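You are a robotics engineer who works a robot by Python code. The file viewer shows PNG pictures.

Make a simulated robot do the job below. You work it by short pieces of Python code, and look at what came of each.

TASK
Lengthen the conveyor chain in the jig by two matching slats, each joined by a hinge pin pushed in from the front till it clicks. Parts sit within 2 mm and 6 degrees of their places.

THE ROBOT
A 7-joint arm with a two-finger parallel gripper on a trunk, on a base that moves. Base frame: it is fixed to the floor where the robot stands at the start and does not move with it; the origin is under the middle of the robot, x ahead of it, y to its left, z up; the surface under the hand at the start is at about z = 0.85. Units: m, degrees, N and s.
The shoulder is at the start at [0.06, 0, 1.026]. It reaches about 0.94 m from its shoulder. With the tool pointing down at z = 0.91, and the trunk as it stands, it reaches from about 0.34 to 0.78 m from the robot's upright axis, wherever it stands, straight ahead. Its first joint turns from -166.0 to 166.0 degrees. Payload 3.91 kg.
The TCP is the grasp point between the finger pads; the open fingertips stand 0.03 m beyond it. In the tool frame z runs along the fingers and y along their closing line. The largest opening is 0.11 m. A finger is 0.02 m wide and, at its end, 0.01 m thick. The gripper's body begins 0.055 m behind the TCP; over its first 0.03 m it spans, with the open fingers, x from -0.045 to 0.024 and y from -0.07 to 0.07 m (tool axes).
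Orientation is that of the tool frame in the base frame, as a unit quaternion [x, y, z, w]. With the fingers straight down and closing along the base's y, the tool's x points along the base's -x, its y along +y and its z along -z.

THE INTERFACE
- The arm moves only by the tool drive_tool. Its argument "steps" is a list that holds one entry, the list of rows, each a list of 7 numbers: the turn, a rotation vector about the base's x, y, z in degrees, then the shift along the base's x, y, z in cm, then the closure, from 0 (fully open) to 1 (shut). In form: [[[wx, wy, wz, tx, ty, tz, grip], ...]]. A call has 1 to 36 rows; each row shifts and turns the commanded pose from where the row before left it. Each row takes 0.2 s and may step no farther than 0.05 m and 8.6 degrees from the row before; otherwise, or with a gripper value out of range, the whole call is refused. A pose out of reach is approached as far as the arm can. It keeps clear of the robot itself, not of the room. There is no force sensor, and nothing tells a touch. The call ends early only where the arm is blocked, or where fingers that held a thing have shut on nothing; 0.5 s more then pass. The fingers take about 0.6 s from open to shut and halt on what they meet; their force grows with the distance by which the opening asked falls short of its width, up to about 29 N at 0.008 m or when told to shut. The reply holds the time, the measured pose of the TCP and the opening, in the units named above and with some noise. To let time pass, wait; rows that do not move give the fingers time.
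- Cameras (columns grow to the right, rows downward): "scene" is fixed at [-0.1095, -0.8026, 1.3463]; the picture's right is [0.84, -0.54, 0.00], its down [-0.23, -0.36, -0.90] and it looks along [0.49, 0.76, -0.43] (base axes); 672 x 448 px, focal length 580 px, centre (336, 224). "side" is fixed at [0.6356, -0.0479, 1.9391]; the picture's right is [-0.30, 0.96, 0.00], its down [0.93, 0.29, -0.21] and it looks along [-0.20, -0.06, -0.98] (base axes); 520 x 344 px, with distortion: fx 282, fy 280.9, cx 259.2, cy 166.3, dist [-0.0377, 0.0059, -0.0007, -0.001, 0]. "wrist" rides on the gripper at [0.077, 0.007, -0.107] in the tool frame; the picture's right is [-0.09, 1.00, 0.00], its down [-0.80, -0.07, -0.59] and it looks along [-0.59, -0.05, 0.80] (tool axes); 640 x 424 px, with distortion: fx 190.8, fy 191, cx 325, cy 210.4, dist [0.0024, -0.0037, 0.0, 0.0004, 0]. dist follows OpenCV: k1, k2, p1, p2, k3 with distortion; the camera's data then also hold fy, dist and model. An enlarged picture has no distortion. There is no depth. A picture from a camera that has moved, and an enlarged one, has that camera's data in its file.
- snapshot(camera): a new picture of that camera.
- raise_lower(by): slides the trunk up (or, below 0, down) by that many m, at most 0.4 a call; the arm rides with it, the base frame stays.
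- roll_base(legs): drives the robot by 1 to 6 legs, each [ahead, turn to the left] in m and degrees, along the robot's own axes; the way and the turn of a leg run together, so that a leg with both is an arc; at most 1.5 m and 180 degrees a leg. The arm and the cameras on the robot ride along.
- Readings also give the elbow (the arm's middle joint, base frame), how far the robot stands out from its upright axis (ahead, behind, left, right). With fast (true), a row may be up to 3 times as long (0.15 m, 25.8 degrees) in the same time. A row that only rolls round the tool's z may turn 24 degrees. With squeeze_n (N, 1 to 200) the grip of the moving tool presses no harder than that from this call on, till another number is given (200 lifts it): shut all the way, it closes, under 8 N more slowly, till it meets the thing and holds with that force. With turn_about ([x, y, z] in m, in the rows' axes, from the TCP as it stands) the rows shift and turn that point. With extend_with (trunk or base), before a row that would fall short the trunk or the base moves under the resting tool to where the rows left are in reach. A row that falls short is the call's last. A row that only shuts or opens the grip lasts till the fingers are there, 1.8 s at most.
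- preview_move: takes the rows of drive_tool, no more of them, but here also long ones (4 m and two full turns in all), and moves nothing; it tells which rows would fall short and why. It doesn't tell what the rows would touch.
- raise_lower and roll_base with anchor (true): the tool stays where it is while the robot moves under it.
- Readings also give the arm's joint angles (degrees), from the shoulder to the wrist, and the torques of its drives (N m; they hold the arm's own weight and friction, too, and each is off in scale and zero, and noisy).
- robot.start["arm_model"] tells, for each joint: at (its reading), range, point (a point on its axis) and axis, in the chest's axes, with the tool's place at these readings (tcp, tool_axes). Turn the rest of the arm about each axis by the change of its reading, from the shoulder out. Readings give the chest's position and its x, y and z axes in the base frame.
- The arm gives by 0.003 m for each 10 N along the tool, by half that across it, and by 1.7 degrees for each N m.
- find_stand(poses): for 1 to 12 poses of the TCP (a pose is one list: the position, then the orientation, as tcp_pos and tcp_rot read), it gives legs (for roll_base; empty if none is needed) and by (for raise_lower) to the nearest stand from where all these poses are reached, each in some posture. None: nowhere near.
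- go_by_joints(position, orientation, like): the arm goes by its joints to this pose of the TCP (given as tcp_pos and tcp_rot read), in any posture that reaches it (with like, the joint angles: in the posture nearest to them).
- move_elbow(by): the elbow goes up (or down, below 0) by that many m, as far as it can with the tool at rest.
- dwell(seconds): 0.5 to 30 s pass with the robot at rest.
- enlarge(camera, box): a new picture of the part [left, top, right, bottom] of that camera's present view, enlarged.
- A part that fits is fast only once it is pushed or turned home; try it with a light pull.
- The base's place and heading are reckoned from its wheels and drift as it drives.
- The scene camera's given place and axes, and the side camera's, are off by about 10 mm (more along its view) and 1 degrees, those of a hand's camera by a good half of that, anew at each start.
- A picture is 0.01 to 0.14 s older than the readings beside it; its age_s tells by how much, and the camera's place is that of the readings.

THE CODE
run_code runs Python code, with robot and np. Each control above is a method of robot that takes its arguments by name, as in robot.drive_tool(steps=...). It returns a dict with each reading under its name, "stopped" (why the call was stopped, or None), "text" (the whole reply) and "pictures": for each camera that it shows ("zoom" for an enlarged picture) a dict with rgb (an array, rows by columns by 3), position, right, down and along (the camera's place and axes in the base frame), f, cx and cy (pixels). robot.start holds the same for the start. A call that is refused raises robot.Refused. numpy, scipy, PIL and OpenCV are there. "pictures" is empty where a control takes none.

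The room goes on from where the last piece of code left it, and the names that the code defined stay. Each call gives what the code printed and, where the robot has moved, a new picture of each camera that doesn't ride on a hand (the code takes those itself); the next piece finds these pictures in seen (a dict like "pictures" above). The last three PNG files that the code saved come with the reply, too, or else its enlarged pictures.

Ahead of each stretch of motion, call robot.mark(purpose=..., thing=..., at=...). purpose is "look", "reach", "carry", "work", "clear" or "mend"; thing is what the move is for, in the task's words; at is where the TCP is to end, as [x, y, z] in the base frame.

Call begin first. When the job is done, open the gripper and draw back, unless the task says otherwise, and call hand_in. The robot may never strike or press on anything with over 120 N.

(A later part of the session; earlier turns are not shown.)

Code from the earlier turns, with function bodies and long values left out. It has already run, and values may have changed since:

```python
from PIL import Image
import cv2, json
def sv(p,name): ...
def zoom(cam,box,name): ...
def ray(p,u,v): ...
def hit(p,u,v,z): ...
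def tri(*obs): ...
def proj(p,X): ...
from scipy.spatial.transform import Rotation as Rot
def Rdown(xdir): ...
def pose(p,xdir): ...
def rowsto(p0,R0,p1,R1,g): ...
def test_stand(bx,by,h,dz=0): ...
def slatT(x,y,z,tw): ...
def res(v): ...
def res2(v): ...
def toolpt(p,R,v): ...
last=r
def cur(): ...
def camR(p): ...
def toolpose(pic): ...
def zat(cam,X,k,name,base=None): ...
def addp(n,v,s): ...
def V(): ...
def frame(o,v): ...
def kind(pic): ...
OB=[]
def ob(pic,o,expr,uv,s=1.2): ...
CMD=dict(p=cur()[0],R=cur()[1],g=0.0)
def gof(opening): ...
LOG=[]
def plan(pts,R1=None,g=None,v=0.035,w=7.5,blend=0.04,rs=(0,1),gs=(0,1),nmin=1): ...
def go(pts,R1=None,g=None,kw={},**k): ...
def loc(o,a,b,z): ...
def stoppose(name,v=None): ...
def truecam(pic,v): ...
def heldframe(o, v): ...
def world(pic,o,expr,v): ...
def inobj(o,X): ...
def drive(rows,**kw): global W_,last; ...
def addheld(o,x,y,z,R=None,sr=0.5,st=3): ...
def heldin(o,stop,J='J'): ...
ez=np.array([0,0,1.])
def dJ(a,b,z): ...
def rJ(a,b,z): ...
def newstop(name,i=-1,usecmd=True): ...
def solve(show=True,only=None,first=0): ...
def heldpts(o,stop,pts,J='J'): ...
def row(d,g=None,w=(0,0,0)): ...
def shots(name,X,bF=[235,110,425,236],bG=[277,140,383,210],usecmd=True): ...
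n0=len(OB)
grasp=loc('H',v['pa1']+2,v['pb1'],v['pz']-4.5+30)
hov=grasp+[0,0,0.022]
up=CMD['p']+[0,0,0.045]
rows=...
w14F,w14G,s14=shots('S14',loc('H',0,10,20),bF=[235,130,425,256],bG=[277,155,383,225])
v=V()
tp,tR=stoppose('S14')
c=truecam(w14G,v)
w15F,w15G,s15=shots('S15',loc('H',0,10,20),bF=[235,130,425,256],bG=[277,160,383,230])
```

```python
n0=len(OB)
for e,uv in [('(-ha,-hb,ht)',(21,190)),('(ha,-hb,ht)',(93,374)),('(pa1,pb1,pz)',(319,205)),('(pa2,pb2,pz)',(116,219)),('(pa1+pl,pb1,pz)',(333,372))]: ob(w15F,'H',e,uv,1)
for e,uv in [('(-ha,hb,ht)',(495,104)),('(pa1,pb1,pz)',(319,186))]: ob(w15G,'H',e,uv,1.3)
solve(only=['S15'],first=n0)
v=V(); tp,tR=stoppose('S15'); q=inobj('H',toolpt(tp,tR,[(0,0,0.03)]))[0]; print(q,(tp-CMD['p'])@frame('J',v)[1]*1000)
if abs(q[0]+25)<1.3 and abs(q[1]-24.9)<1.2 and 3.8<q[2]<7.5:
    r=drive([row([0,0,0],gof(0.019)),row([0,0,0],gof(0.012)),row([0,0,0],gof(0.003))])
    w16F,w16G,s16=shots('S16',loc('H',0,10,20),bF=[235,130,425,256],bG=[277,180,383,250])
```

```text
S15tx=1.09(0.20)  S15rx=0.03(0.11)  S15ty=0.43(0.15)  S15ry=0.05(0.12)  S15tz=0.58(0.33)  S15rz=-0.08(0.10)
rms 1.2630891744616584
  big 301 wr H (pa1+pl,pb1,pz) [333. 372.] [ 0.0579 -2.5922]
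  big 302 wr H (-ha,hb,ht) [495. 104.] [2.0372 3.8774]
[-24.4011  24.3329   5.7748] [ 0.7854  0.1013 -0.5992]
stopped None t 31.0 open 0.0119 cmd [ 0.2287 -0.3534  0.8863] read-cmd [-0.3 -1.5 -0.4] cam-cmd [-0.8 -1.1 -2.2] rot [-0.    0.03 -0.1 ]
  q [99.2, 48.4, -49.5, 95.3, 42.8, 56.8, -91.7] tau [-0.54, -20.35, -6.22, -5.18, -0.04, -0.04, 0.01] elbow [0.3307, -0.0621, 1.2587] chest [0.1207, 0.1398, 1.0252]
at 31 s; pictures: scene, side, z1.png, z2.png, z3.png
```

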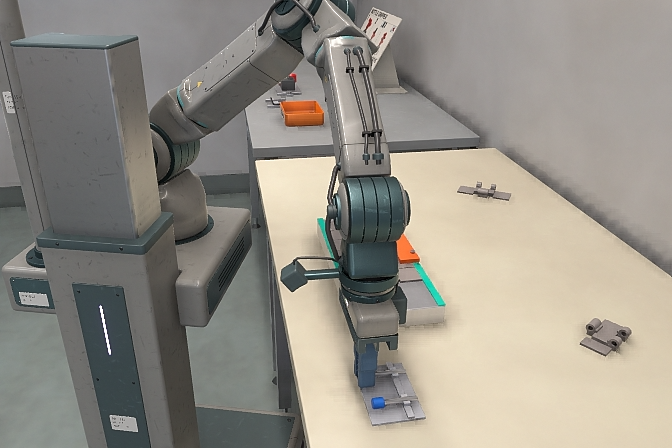

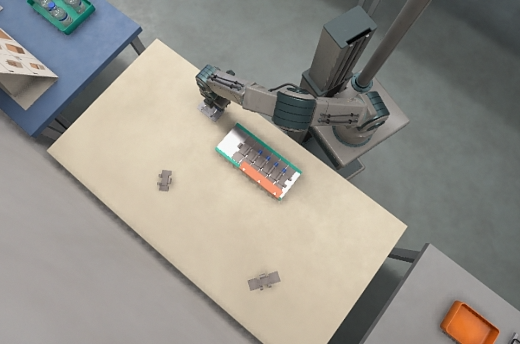

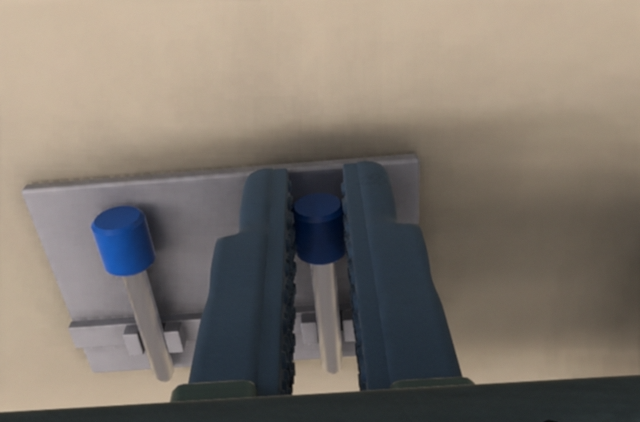

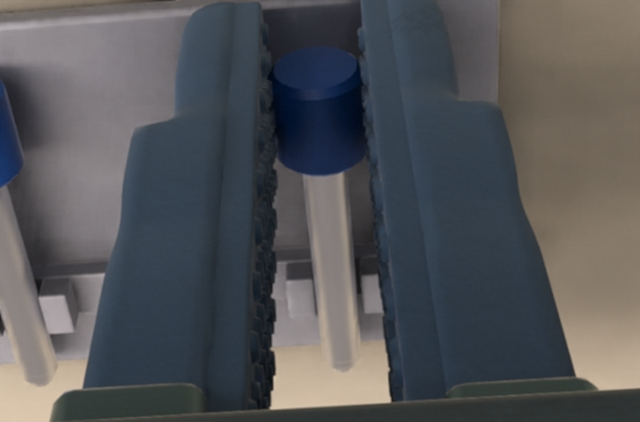

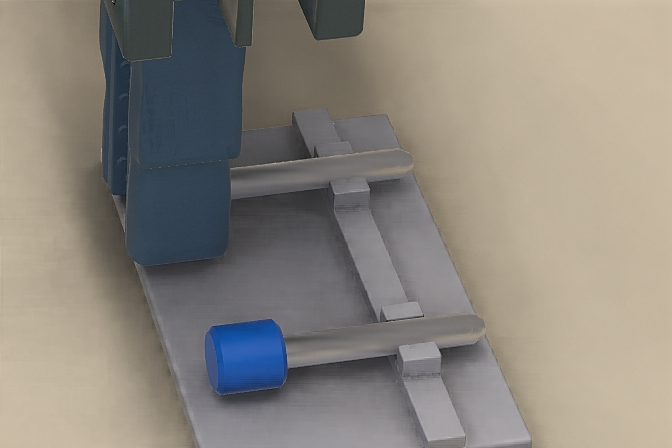

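```python
v=V(); aJ=frame('J',v)[1][:,0]; bJ=frame('J',v)[1][:,1]
pre=loc('J',-82.3,-19.5,37.9)
robot.mark(purpose='carry',thing='first hinge pin',at=[float(x) for x in pre])
up=CMD['p'].copy(); up[2]=0.93
r=go([up,pre+dJ(-4,-8,7),pre],Rdown(v['Jh']+90),v=0.022,blend=0.025)
w17F,w17G,s17=shots('S17',loc('J',-40,-19,15),bF=[235,140,425,266],bG=[277,185,383,255])
```

```text
stopped None t 34.2 open 0.0119 cmd [ 0.3059 -0.153   0.9176] read-cmd [ 0.6 -0.2  1.1] cam-cmd [-0.6 -0.3 -0.6] rot [-0.09 -0.04 -0.25]
  q [63.7, 26.3, -61.6, 129.3, 34.8, 42.8, -77.5] tau [-0.47, -10.86, -3.89, -5.15, -0.02, 0.07, 0.04] elbow [0.3323, 0.1088, 1.3584] chest [0.1207, 0.1398, 1.0256]
at 34 s; pictures: scene, side, z1.png, z2.png, z3.png
```

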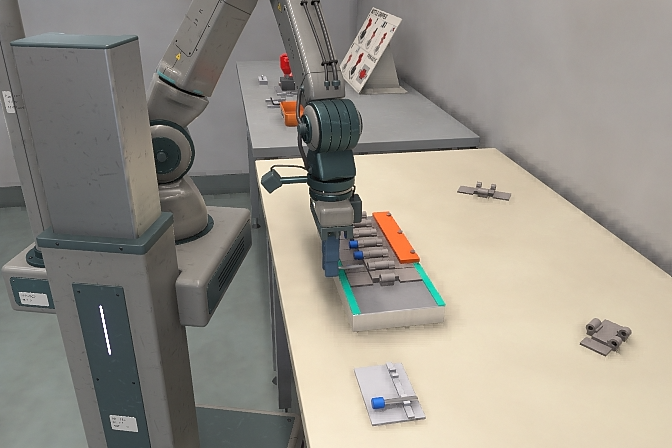

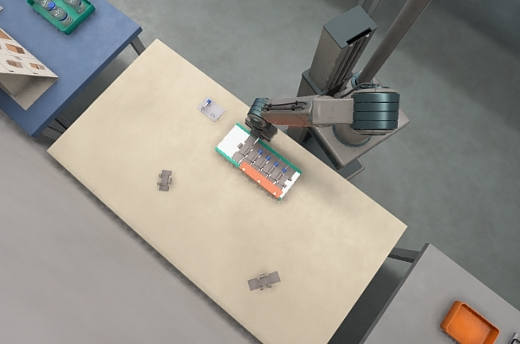

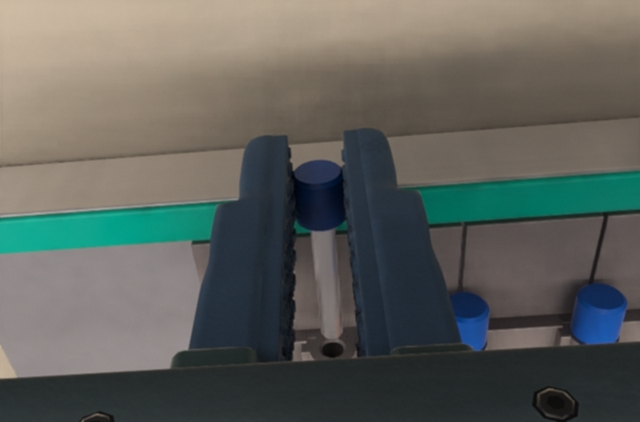

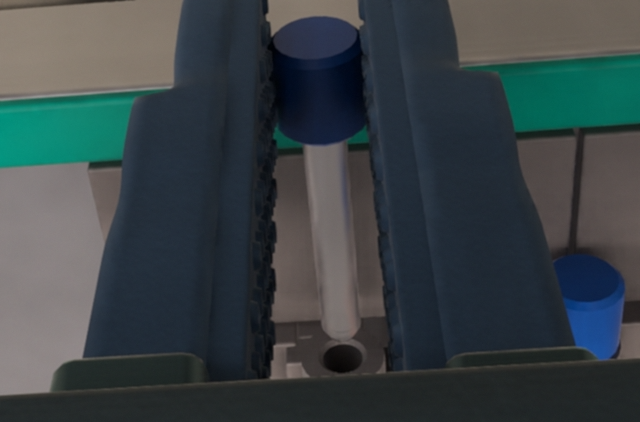

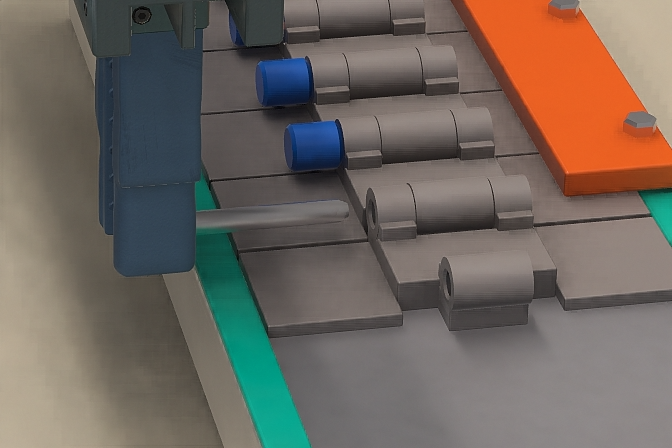

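```python
def crop(pic,box,name,k=4,lines=(),pts=(),gain=1.3):
    l,t,r_,b=box; im=cv2.resize(np.clip(np.asarray(pic['rgb'])[t:b,l:r_].astype(float)*gain,0,255).astype(np.uint8),None,fx=k,fy=k,interpolation=cv2.INTER_CUBIC)
    c=truecam(pic,V())
    def P(X): return ((proj(c,X)-[l,t])*k)
    for X,col in lines:
        q=P(X); cv2.polylines(im,[np.round(q*16).astype(np.int32)],False,col,1,cv2.LINE_AA,4)
    for X in pts:
        cv2.drawMarker(im,tuple(int(round(x)) for x in P(X)[0]),(255,255,0),cv2.MARKER_CROSS,8,1)
    Image.fromarray(im).save(name)
def circ(o,a,b,z,r): return np.array([loc(o,a,b+r*np.cos(t),z+r*np.sin(t)) for t in np.linspace(0,2*np.pi,40)])
v=V()
def guide(o): return [(np.array([loc(o,-85,v['kb'],v['za']),loc(o,21.4,v['kb'],v['za'])]),(255,0,0)),(circ(o,-v['c'],v['kb'],v['za'],3.4),(0,255,0)),(circ(o,-v['c'],v['kb'],v['za'],7),(0,255,0))]
crop(s17,[180,160,420,270],'z1.png',4,guide('D'))
crop(w17G,[250,0,420,400],'z2.png',3,guide('D'))
```

```text
at 34 s; pictures: z1.png, z2.png
```

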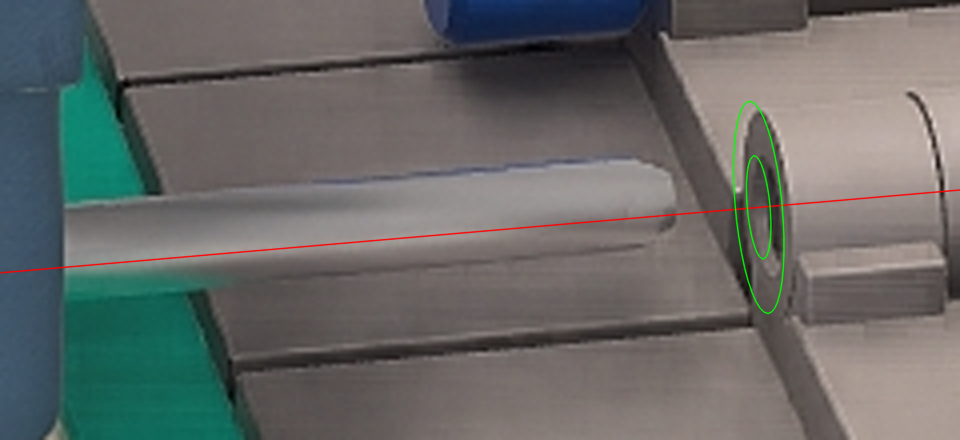

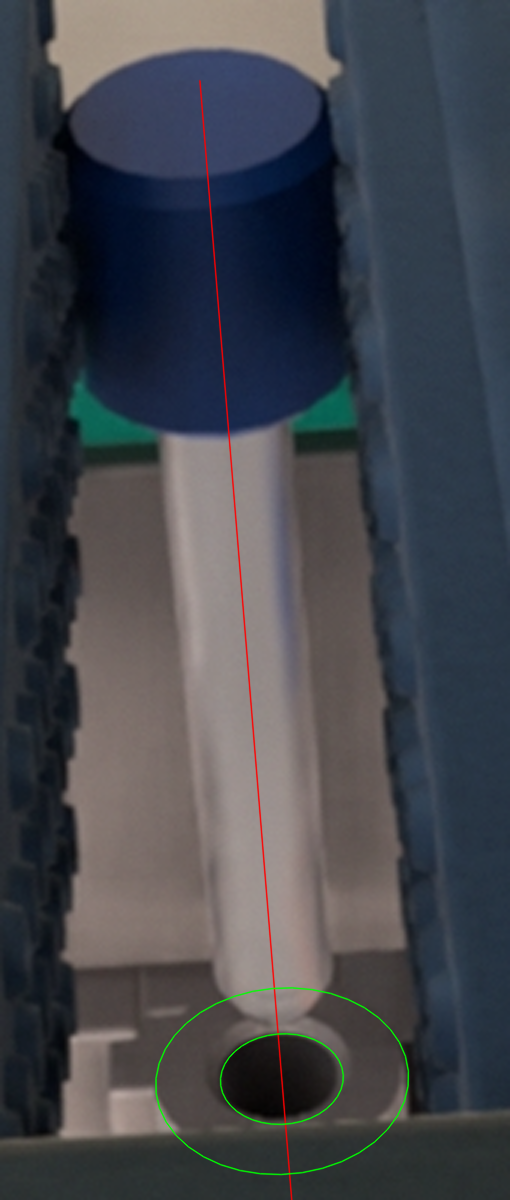

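```python
robot.mark(purpose='work',thing='first hinge pin',at=[float(x) for x in CMD['p']+dJ(49,0,-1.3)])
r=drive([row(dJ(1.5,0,-0.7)),row(dJ(2,0,-0.6)),row(dJ(1.5,0,0))])
w18F,w18G,s18=shots('S18',loc('J',-40,-19,15),bF=[235,140,425,266],bG=[277,185,383,255])
crop(s18,[180,160,420,270],'z1.png',4,guide('D'))
crop(w18G,[250,0,420,400],'z2.png',3,guide('D'))
```

```text
stopped None t 35.1 open 0.0119 cmd [ 0.3105 -0.1549  0.9163] read-cmd [-0.8 -0.3 -0.4] cam-cmd [ 0.   0.8 -1.4] rot [-0.05 -0.04 -0.32]
  q [63.9, 26.8, -61.0, 128.8, 35.3, 42.9, -77.3] tau [-0.29, -11.71, -3.81, -5.08, 0.01, -0.03, 0.0] elbow [0.3339, 0.1072, 1.3568] chest [0.1208, 0.1398, 1.0256]
at 35 s; pictures: scene, side, z3.png, z1.png, z2.png
```

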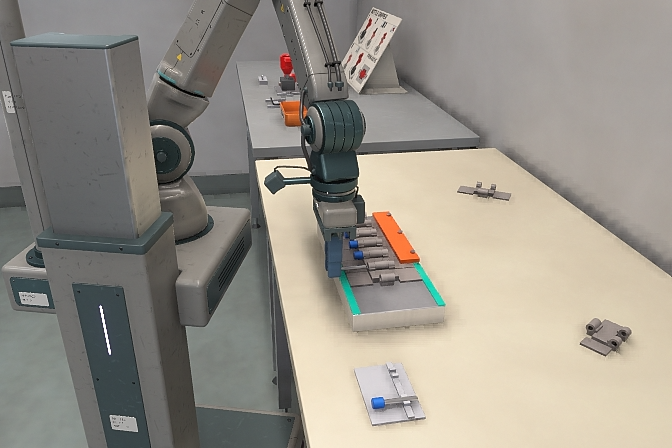

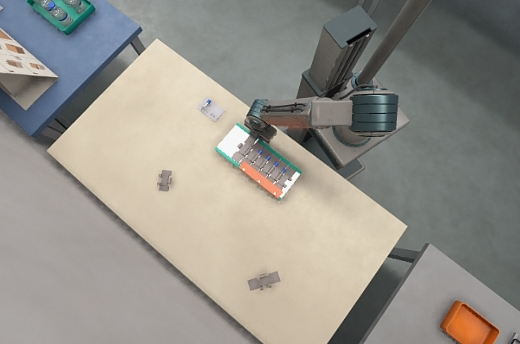

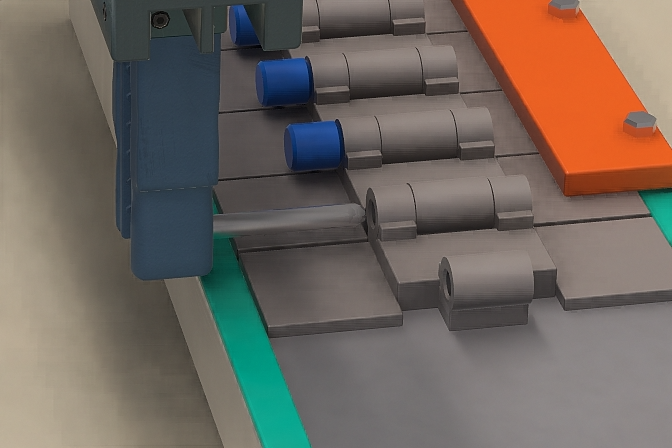

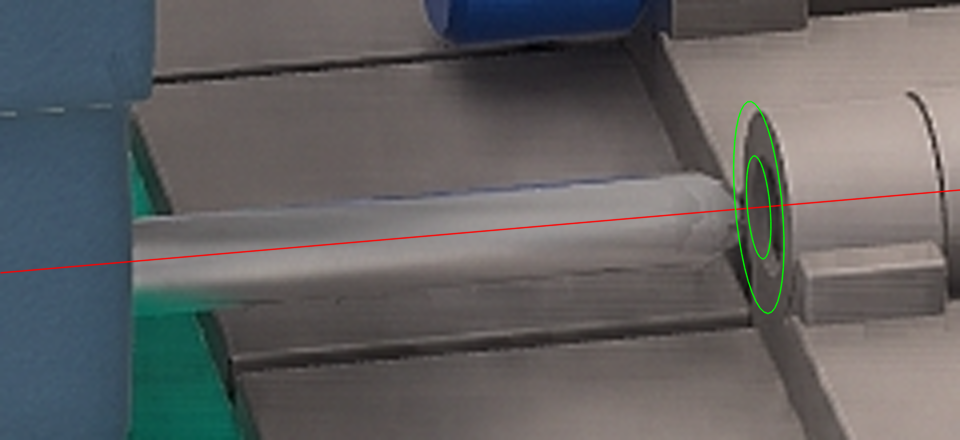

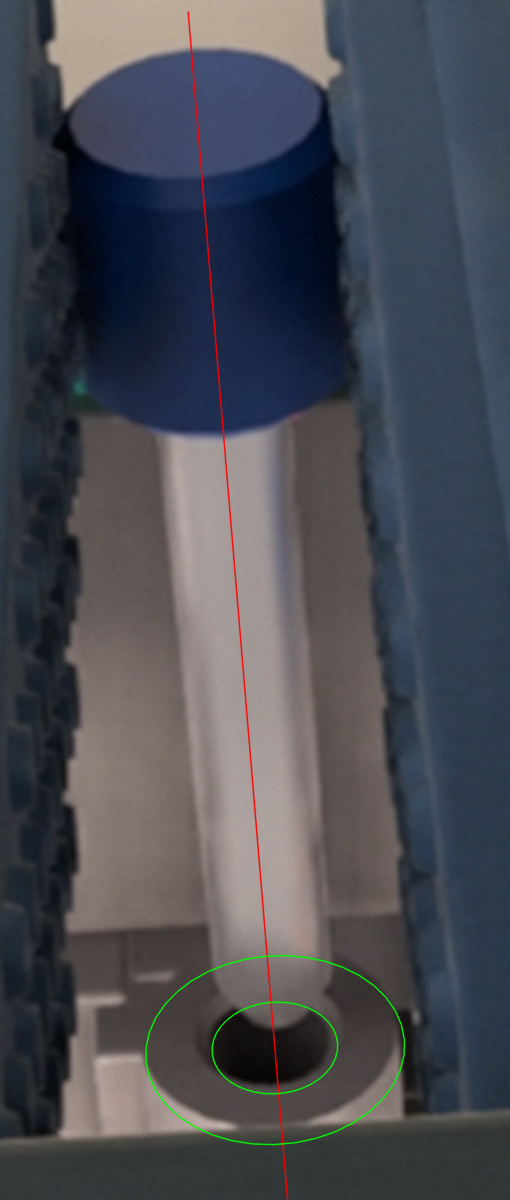

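```python
AM=robot.start['arm_model']
def jac(q):
    R=np.eye(3);t=np.zeros(3);ax=[];pt=[]
    for i in range(7):
        a=R@np.array(AM['axis'][i]);p=R@np.array(AM['point'][i])+t;ax.append(a);pt.append(p)
        Ri=Rot.from_rotvec(a/np.linalg.norm(a)*np.radians(q[i]-AM['at'][i])).as_matrix();R=Ri@R;t=Ri@(t-p)+p
    tip=R@(np.array(AM['tcp'])+[0,0,-0.025])+t
    C=np.array(last['chest axes']).T
    return np.array([C@np.cross(a,tip-p) for a,p in zip(ax,pt)])
def force(i0,i=-1):
    Jm=jac(LOG[i][6]); dt=np.array(LOG[i][7])-np.array(LOG[i0][7]); wt=1/np.array([.4,1.5,.6,.5,.07,.07,.05])
    F=np.linalg.lstsq(Jm*wt[:,None],dt*wt,rcond=None)[0]; return np.round([F@aJ,F@bJ,F[2]],1)
ifree=len(LOG)-1
r=drive([row(dJ(d,0,0)) for d in (1.5,2.5,3,3,3,3,3)])
print(force(ifree))
w19F,w19G,s19=shots('S19',loc('J',-40,-19,15),bF=[235,140,425,266],bG=[277,185,383,255])
```

```text
stopped None t 36.8 open 0.0119 cmd [ 0.3281 -0.1621  0.9163] read-cmd [-0.9  0.4  2.5] cam-cmd [ 0.6  0.1 -1.5] rot [ 0.02 -0.06 -0.18]
  q [63.8, 28.5, -59.6, 126.3, 36.0, 44.2, -75.6] tau [-0.3, -12.64, -3.91, -5.77, 0.25, -0.26, 0.01] elbow [0.3426, 0.1039, 1.3499] chest [0.1206, 0.14, 1.0256]
[ 1.6 -0.7  0.3]
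at 37 s; pictures: scene, side, z1.png, z2.png, z3.png
```

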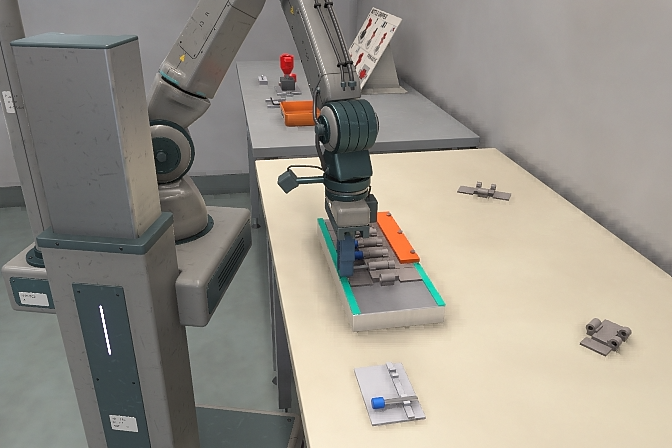

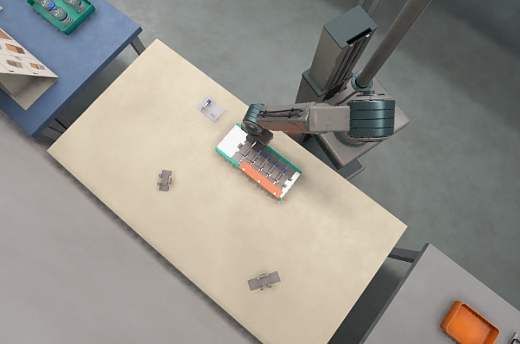

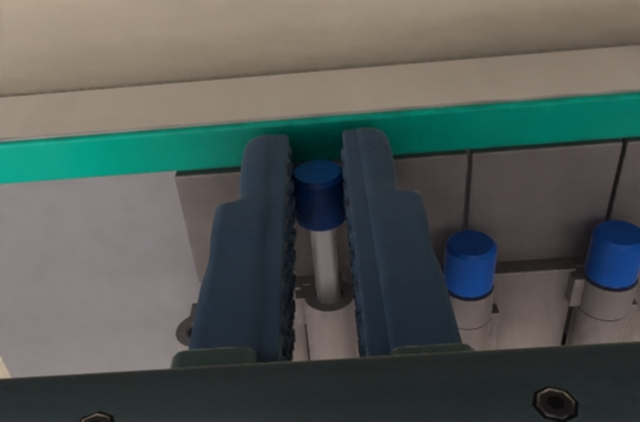

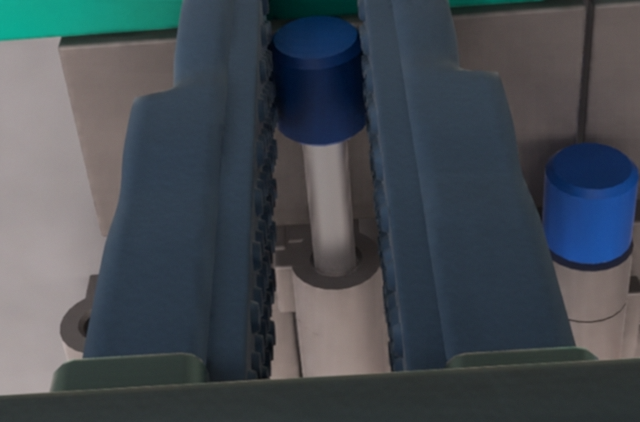

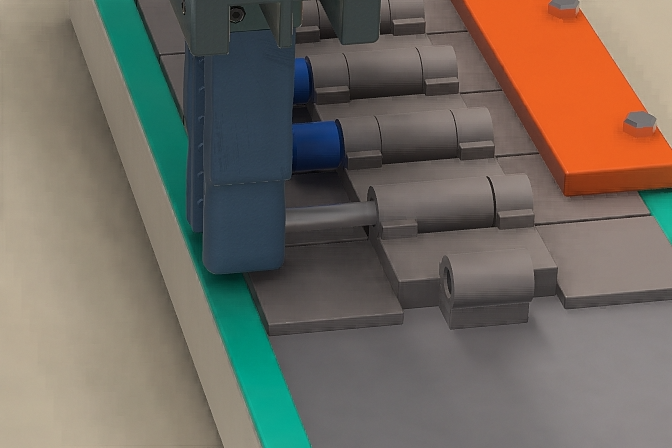

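```python
r=drive([row(dJ(d,0,0)) for d in (2,3,3.5,3.5,3.5,3,2.5,2,2)])
print(force(ifree))
w20F,w20G,s20=shots('S20',loc('J',-40,-19,15),bF=[255,130,445,256],bG=[305,160,411,230],usecmd=False)
```

```text
stopped None t 39.1 open 0.0119 cmd [ 0.3512 -0.1716  0.9163] read-cmd [-1.4 -1.1 -0.5] cam-cmd [-3.   0.7 -1.8] rot [ 0.25  0.14 -0.17]
  q [63.3, 31.3, -59.1, 122.8, 37.5, 46.7, -74.1] tau [-1.31, -13.8, -4.18, -8.01, 0.87, -1.09, 0.07] elbow [0.3583, 0.1049, 1.3416] chest [0.1205, 0.1403, 1.0261]
[ 6.2 -3.   0.8]
at 39 s; pictures: scene, side, z1.png, z2.png, z3.png
```

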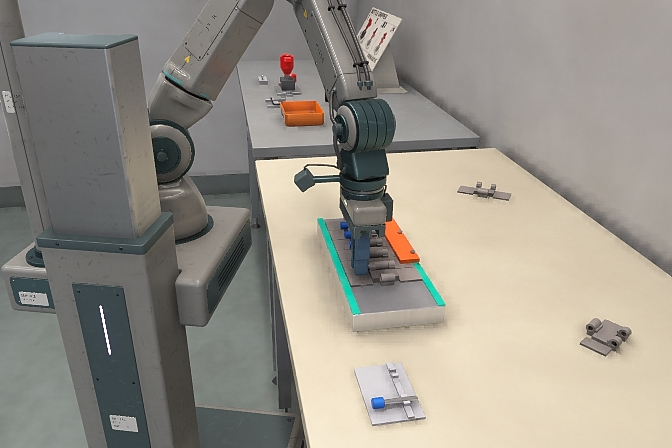

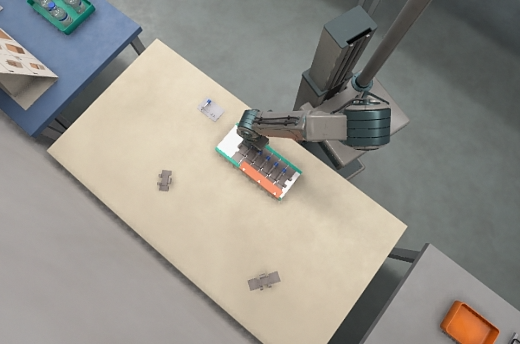

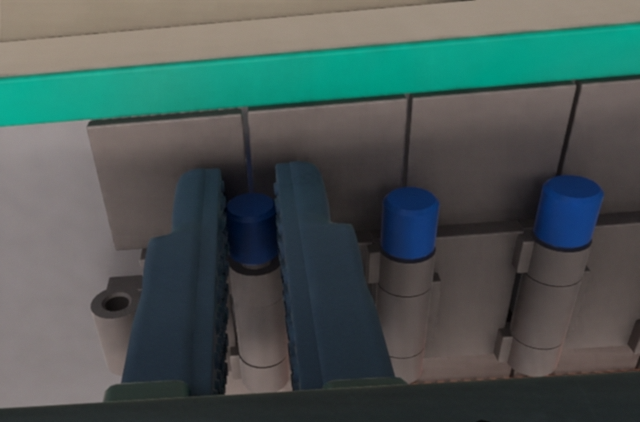

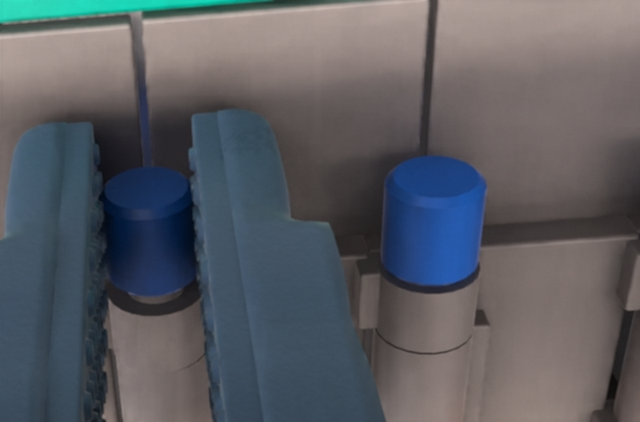

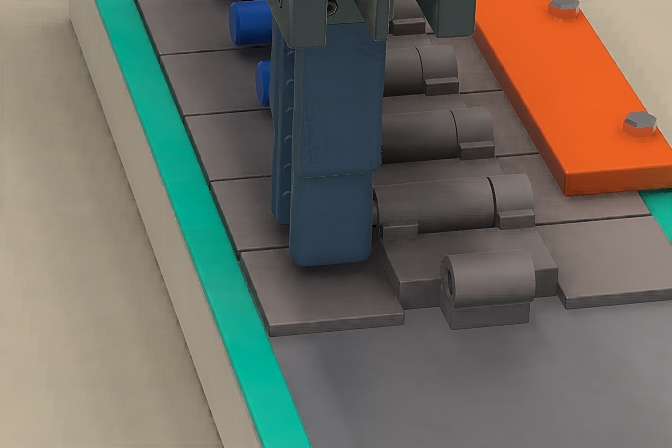

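```python
r=drive([row(dJ(d,0.08,0)) for d in (1.5,1.5,1,1)])
print(force(ifree))
w21F,w21G,s21=shots('S21',loc('J',-40,-19,15),bF=[255,130,445,256],bG=[305,160,411,230],usecmd=False)
```

```text
stopped None t 40.0 open 0.0119 cmd [ 0.356  -0.1732  0.9163] read-cmd [-5.   1.7 -0.1] cam-cmd [-5.3  1.5 -0.4] rot [ 0.08  0.3  -0.42]
  q [63.0, 31.6, -59.0, 122.4, 37.5, 46.8, -73.5] tau [-3.29, -14.4, -2.59, -9.25, 1.35, -0.78, 0.09] elbow [0.3621, 0.1009, 1.3364] chest [0.1205, 0.1403, 1.0263]
[ 8.9 -0.7  2.7]
at 40 s; pictures: scene, side, z1.png, z2.png, z3.png
```

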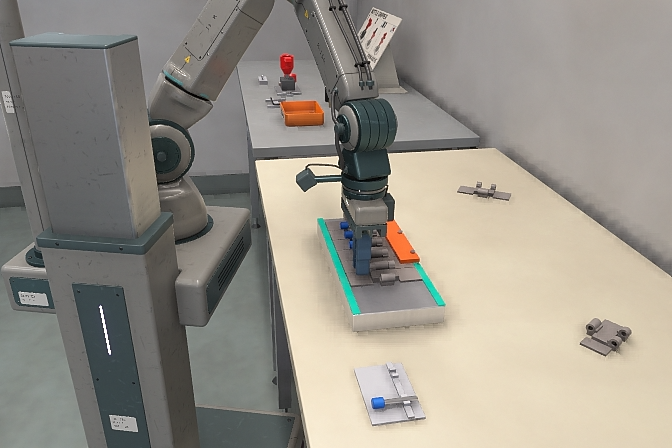

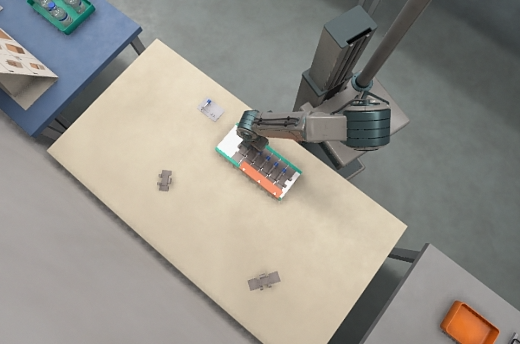

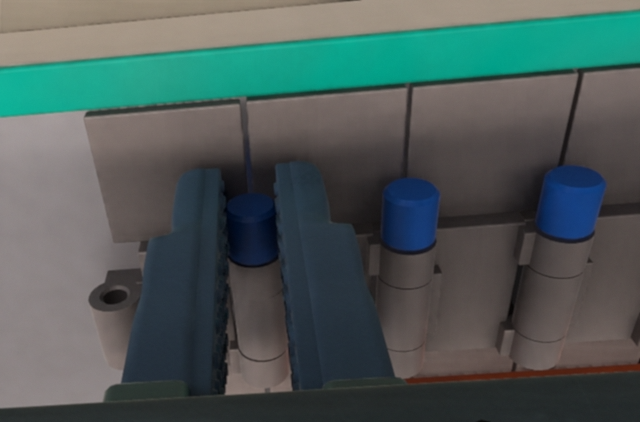

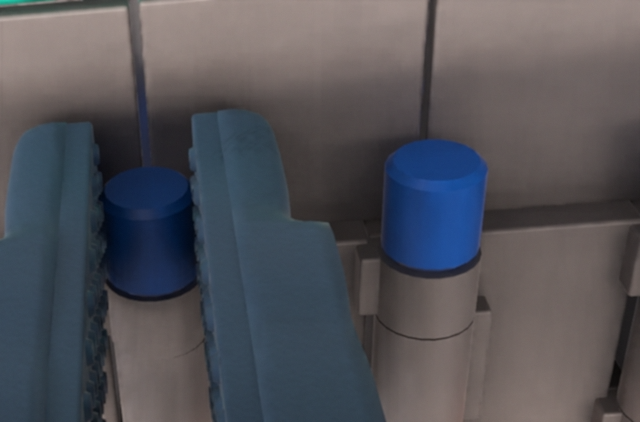

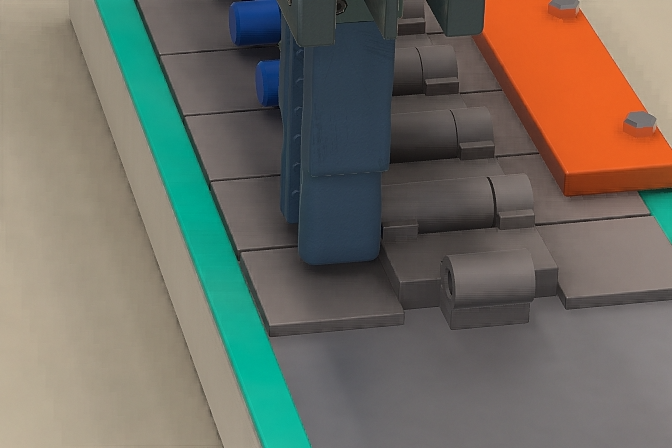

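```python
r=drive([row(dJ(d,0,0)) for d in (1.5,1.5,1)])
print(force(ifree))
w22F,w22G,s22=shots('S22',loc('J',-40,-19,15),bF=[255,130,445,256],bG=[305,160,411,230],usecmd=False)
```

```text
stopped None t 40.8 open 0.0119 cmd [ 0.3597 -0.1748  0.9163] read-cmd [-6.2  2.4  1. ] cam-cmd [-7.   1.5 -0.9] rot [ 0.53  0.75 -0.35]
  q [63.1, 32.1, -58.9, 121.8, 37.2, 47.5, -73.0] tau [-3.71, -15.65, -1.42, -11.46, 2.37, -1.43, 0.09] elbow [0.3663, 0.1037, 1.3359] chest [0.12, 0.1407, 1.0263]
[15.1 -1.8  1. ]
at 41 s; pictures: scene, side, z1.png, z2.png, z3.png
```

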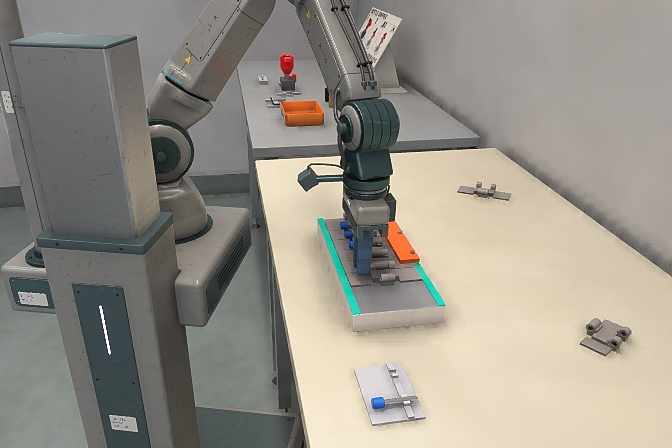

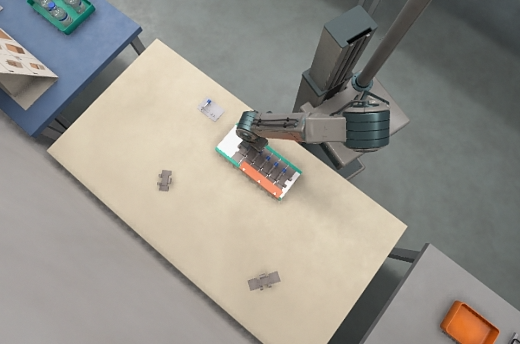

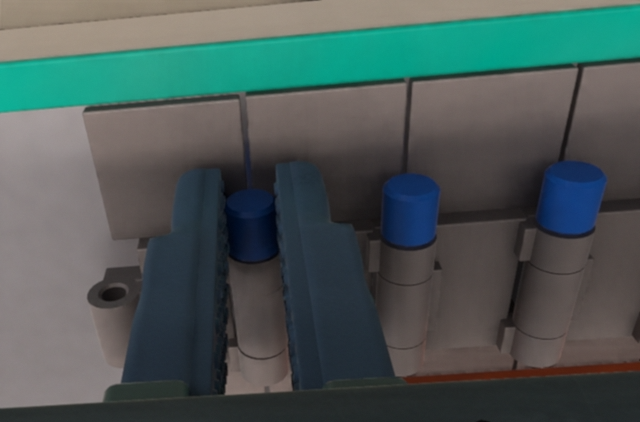

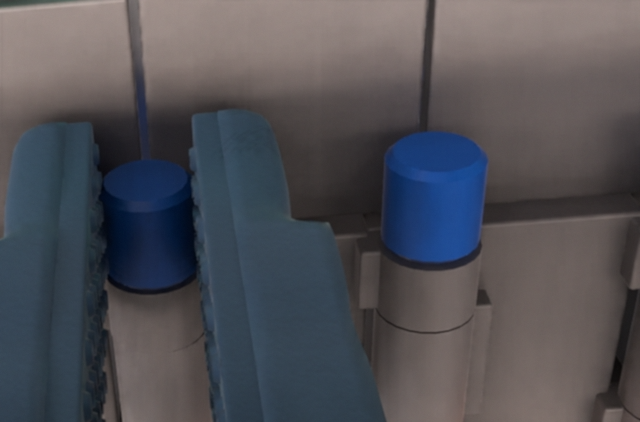

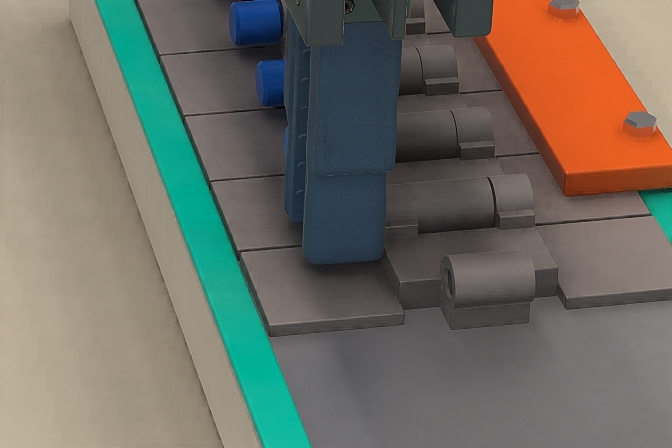

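```python
r=drive([row(dJ(-d,0,0)) for d in (2.5,3,2.5,1.5,1)])
print(force(ifree))
w23F,w23G,s23=shots('S23',loc('J',-40,-19,15),bF=[255,130,445,256],bG=[305,160,411,230],usecmd=False)
```

```text
stopped None t 41.9 open 0.0119 cmd [ 0.35   -0.1708  0.9163] read-cmd [ 1.4 -1.6  1.4] cam-cmd [ 1.8 -1.5 -1.1] rot [-0.03 -0.15 -0.03]
  q [63.4, 31.1, -58.7, 122.8, 37.7, 46.3, -74.2] tau [1.48, -13.38, -5.92, -3.94, -0.48, -0.37, 0.02] elbow [0.3588, 0.103, 1.3414] chest [0.1212, 0.1409, 1.025]
[-2.8 -2.3  0. ]
at 42 s; pictures: scene, side, z1.png, z2.png, z3.png
```

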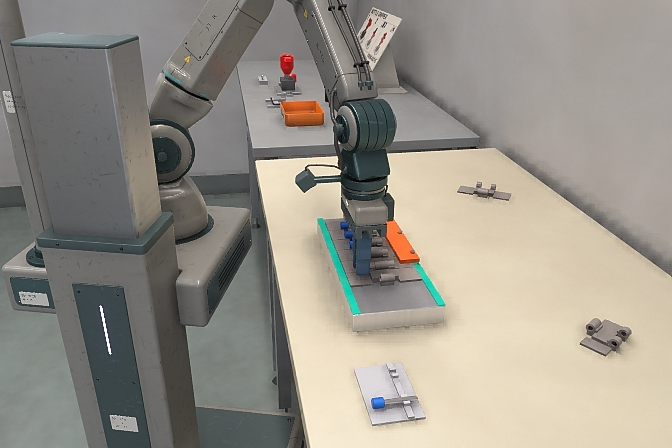

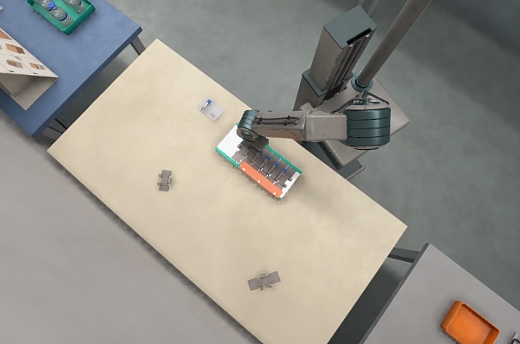

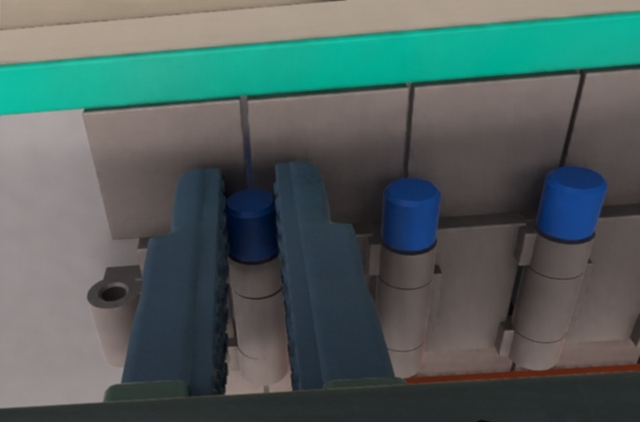

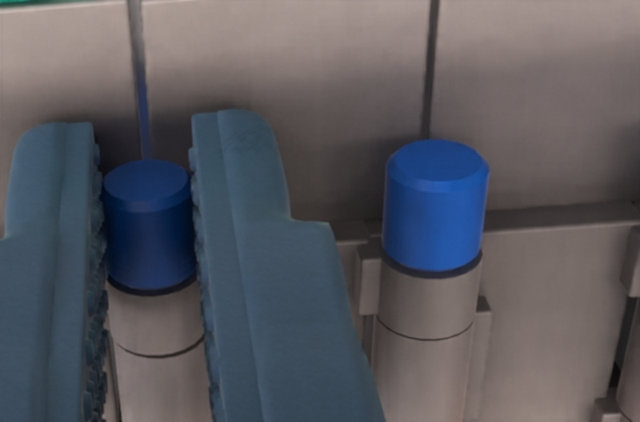

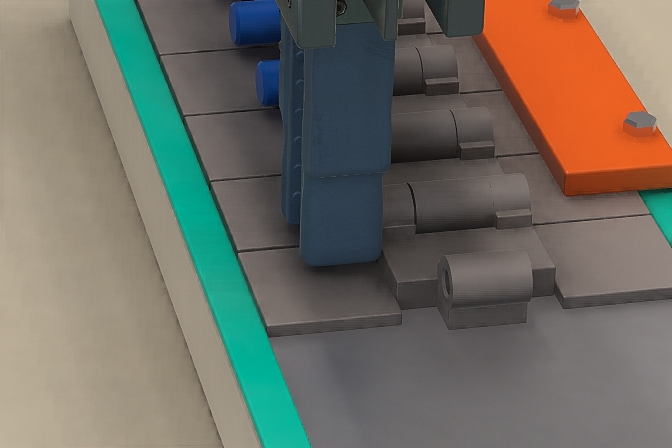

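```python
v=V()
robot.mark(purpose='clear',thing='first hinge pin',at=[float(x) for x in CMD['p']+dJ(2.3,0,0)])
r=drive([row(dJ(1.3,0.2,0)),row(dJ(1.0,0,0),gof(0.012)),row(dJ(0,0,0),gof(0.023))])
grasp=loc('B',0,13,35.4); hov=grasp+[0,0,0.025]
robot.mark(purpose='reach',thing='second matching slat',at=[float(x) for x in grasp])
up=CMD['p']+[0,0,0.045]
rows,_,_,_=plan([up,[0.60,-0.06,0.96],hov+[-0.02,-0.01,0.02],hov],Rdown(v['Bh']),gof(0.056),v=0.04,rs=(0.06,0.96),gs=(0.15,0.7),w=8.5,blend=0.02)
print(len(rows),np.round(rows[:4],2),robot.preview_move(steps=[rows])['text'])
if last['opening']>0.02:
    r=drive(rows)
    w24F,w24G,s24=shots('S24',loc('B',0,5,20),bF=[235,130,425,256],bG=[265,145,395,231])
```

```text
stopped None t 42.8 open 0.0229 cmd [ 0.3522 -0.1715  0.9163] read-cmd [-0.7 -1.3  1.4] cam-cmd [-0.2 -0.5 -1.3] rot [-0.07 -0.27  0.01]
  q [63.4, 31.0, -58.5, 122.8, 37.7, 46.2, -74.2] tau [-0.55, -13.73, -4.54, -5.06, -0.03, -0.04, 0.03] elbow [0.3579, 0.102, 1.3418] chest [0.1207, 0.1408, 1.025]
19 [[-0.    0.   -0.    0.    0.    1.1   0.79]
 [-0.    0.   -0.    0.09  0.04  2.19  0.79]
 [-0.    0.   -7.96  2.5   1.13  1.2   0.79]
 [-0.    0.   -8.12  3.    1.35 -0.02  0.78]] every row is in reach
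stopped None t 47.1 open 0.0559 cmd [0.8301 0.015  0.9103] read-cmd [ 0.3 -0.5  0.9] cam-cmd [ 0.3  0.4 -0.3] rot [ 0.06  0.   -0.05]
  q [42.3, 73.4, -69.2, 47.6, 63.9, 86.8, 109.9] tau [-0.91, -27.85, -6.81, -3.18, 0.1, -0.11, -0.03] elbow [0.5285, 0.1979, 1.12] chest [0.1205, 0.1414, 1.0254]
at 47 s; pictures: scene, side, z1.png, z2.png, z3.png
```

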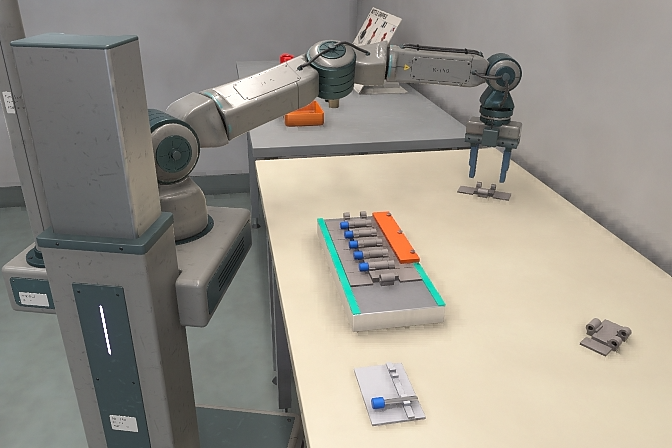

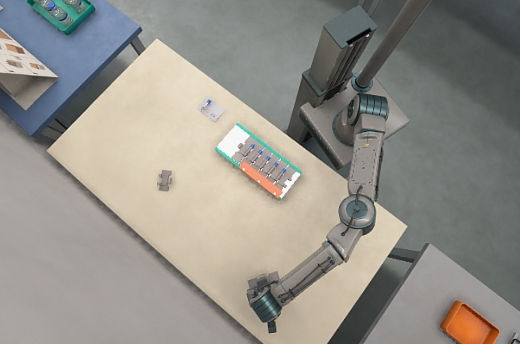

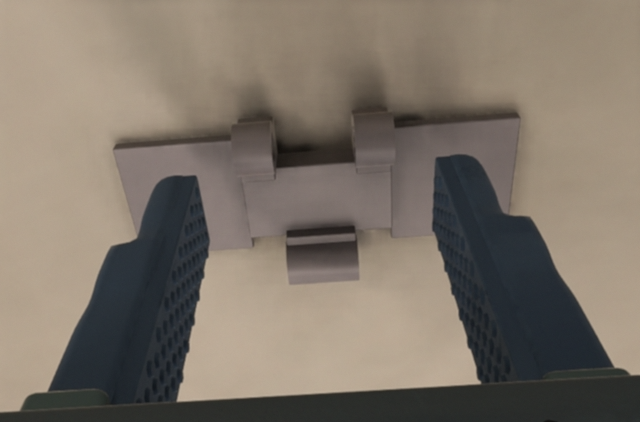

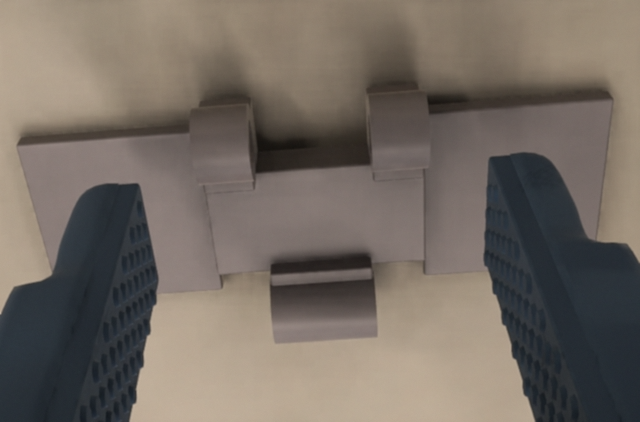

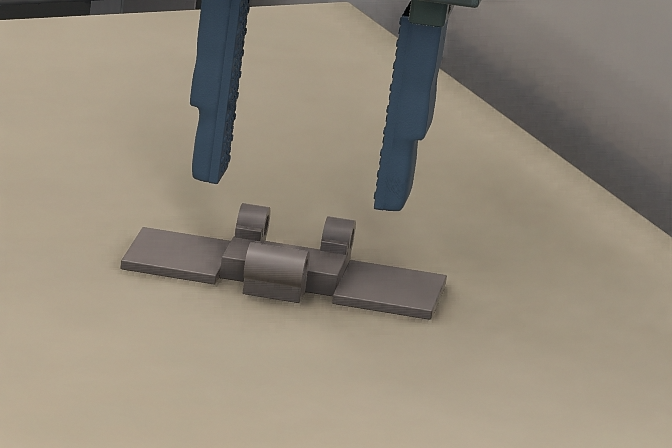

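```python
n0=len(OB)
for e,uv in [('(-W,L,t)',(17,145)),('(W,L,t)',(613,98)),('(-c,-L,t)',(222,289)),('(c,-L,t)',(425,275))]: ob(w24G,'B',e,uv,1)
for e,uv in [('(-W,L,t)',(113,149)),('(W,L,t)',(520,117)),('(-c,-L,t)',(253,247)),('(c,-L,t)',(392,238))]: ob(w24F,'B',e,uv,1)
for e,uv in [('(-W,-L,t)',(121,261)),('(-W,L,t)',(143,228)),('(W,L,t)',(447,275)),('(W,-L,t)',(432,311))]: ob(s24,'B',e,uv,1)
ob(s24,'T','(-fw,-27.95-fo,fz)',(219,183),1.5);ob(s24,'T','(-fw,27.95+fo,fz)',(374,207),1.5)
solve(only=['S24','B'],first=n0)
v=V(); tp,tR=stoppose('S24'); q=inobj('B',toolpt(tp,tR,[(0,0,0.03)]))[0]; print(q,(tp-CMD['p'])*1000)
sD=zat('scene',loc('J',0,-25,10),6,'z1.png')
tD=zat('side',loc('J',0,-10,10),6,'z2.png')
```

```text
Bx=819.34(0.32)  By=7.89(0.29)  Bh=33.54(0.16)  S24tx=-0.09(0.32)  S24rx=0.01(0.11)  S24ty=-0.30(0.30)  S24ry=-0.00(0.11)  S24tz=0.40(0.22)  S24rz=0.01(0.11)
rms 0.4845730012342842
[ 0.3341 12.78   30.9873] [ 0.114  -0.3245  0.5873]
at 47 s; pictures: z1.png, z2.png
```

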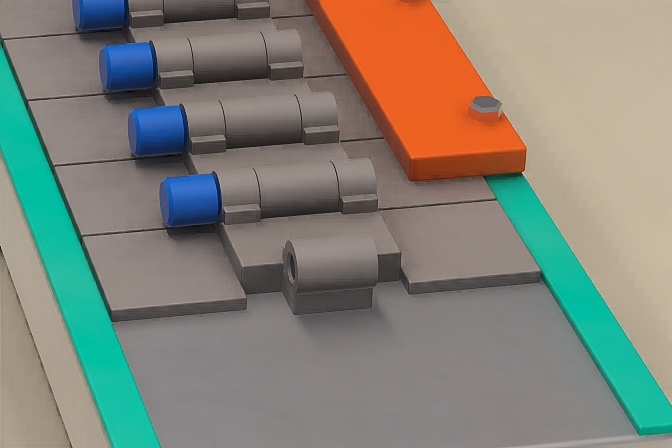

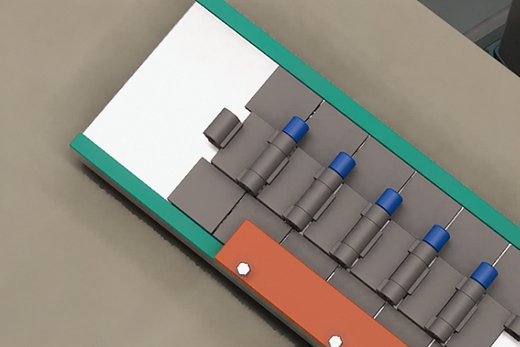

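```python
aB,bB=frame('B',V())[1][:,0],frame('B',V())[1][:,1]
rows,_,_,_=plan([CMD['p']+(-0.3*aB+0.6*bB-24.6*ez)/1000],v=0.009)
rows+=[[0,0,0,0,0,0,gof(0.054)],[0,0,0,0,0,0,gof(0.046)],[0,0,0,0,0,0,gof(0.039)],[0,0,0,0,0,0,gof(0.030)]]
r=drive(rows)
w25F,w25G,s25=shots('S25',loc('B',0,5,20))
```

```text
stopped None t 49.6 open 0.0417 cmd [0.8304 0.0155 0.8857] read-cmd [ 0.4 -0.2 -0.1] cam-cmd [ 1.5 -1.  -0.5] rot [0.12 0.08 0.02]
  q [41.6, 75.9, -70.5, 49.0, 66.7, 85.4, 108.8] tau [-0.61, -27.41, -7.29, -2.81, 0.03, -0.07, -0.01] elbow [0.5314, 0.2004, 1.1031] chest [0.1203, 0.1406, 1.0259]
at 50 s; pictures: scene, side, z1.png, z2.png, z3.png
```

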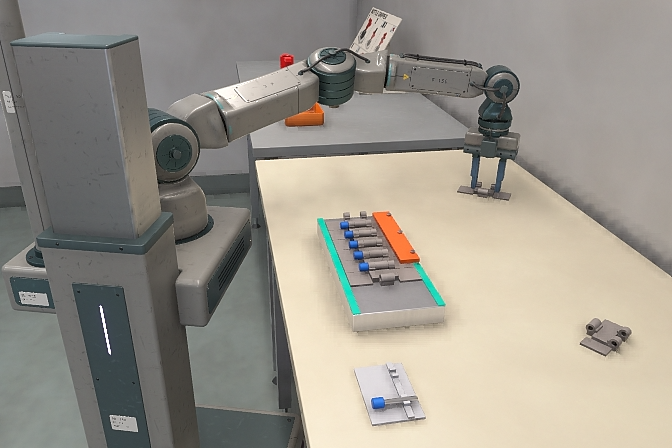

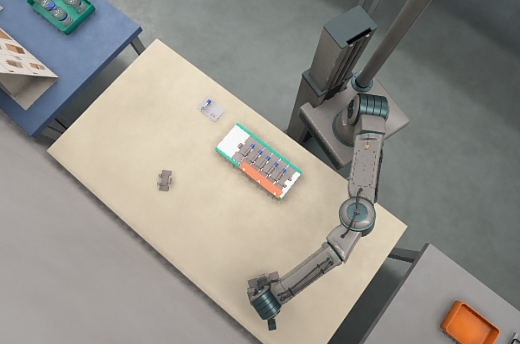

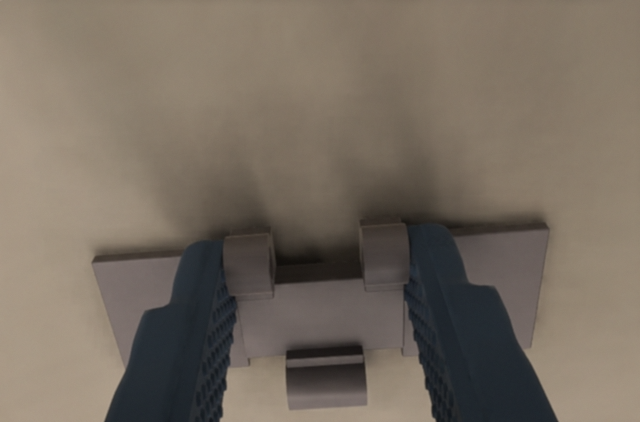

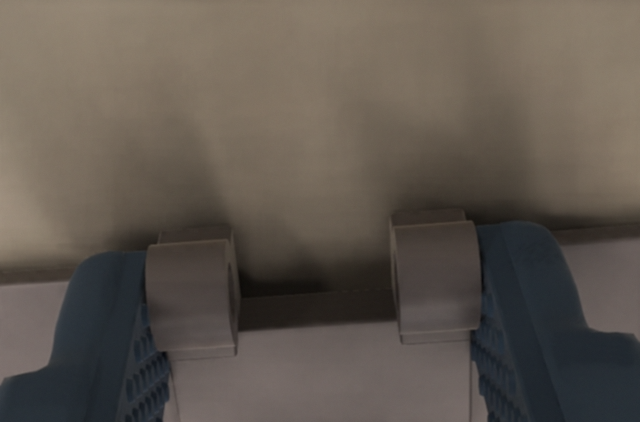

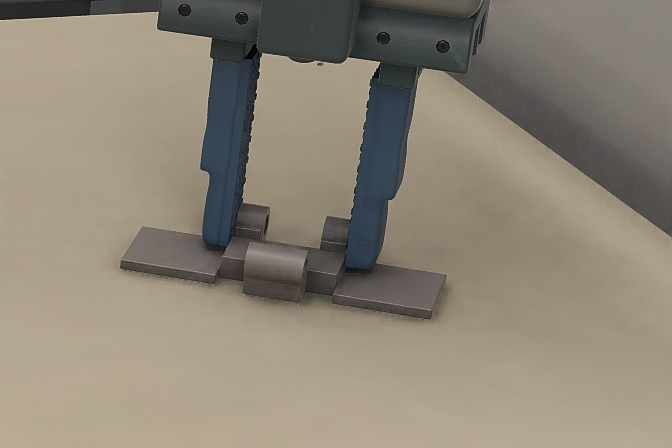

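```python
v=V()
place=loc('J',-0.5,-4*v['kb']+13.0,35.8)
hov=place+[0,0,0.0215]
robot.mark(purpose='carry',thing='second matching slat',at=[float(x) for x in place])
up=CMD['p']+[0,0,0.025]
rows,_,_,_=plan([up,[0.56,-0.14,0.948],hov+[0,0,0.02],hov],Rdown(v['Jh']),v=0.024,rs=(0.05,0.85),w=7,blend=0.014)
print(len(rows),robot.preview_move(steps=[rows])['text'])
r=drive(rows)
w26F,w26G,s26=shots('S26',loc('J',0,-60,20))
```

```text
26 every row is in reach
stopped None t 55.2 open 0.0417 cmd [ 0.3649 -0.2247  0.937 ] read-cmd [-0.7  1.   0.2] cam-cmd [ 0.3  2.8 -0.5] rot [-0.07 -0.07 -0.23]
  q [60.3, 48.2, -74.8, 111.7, 52.6, 64.6, 4.5] tau [-0.55, -16.19, -7.76, -4.33, 0.02, -0.05, 0.06] elbow [0.4359, 0.0946, 1.2716] chest [0.1203, 0.1405, 1.0259]
at 55 s; pictures: scene, side, z1.png, z2.png, z3.png
```

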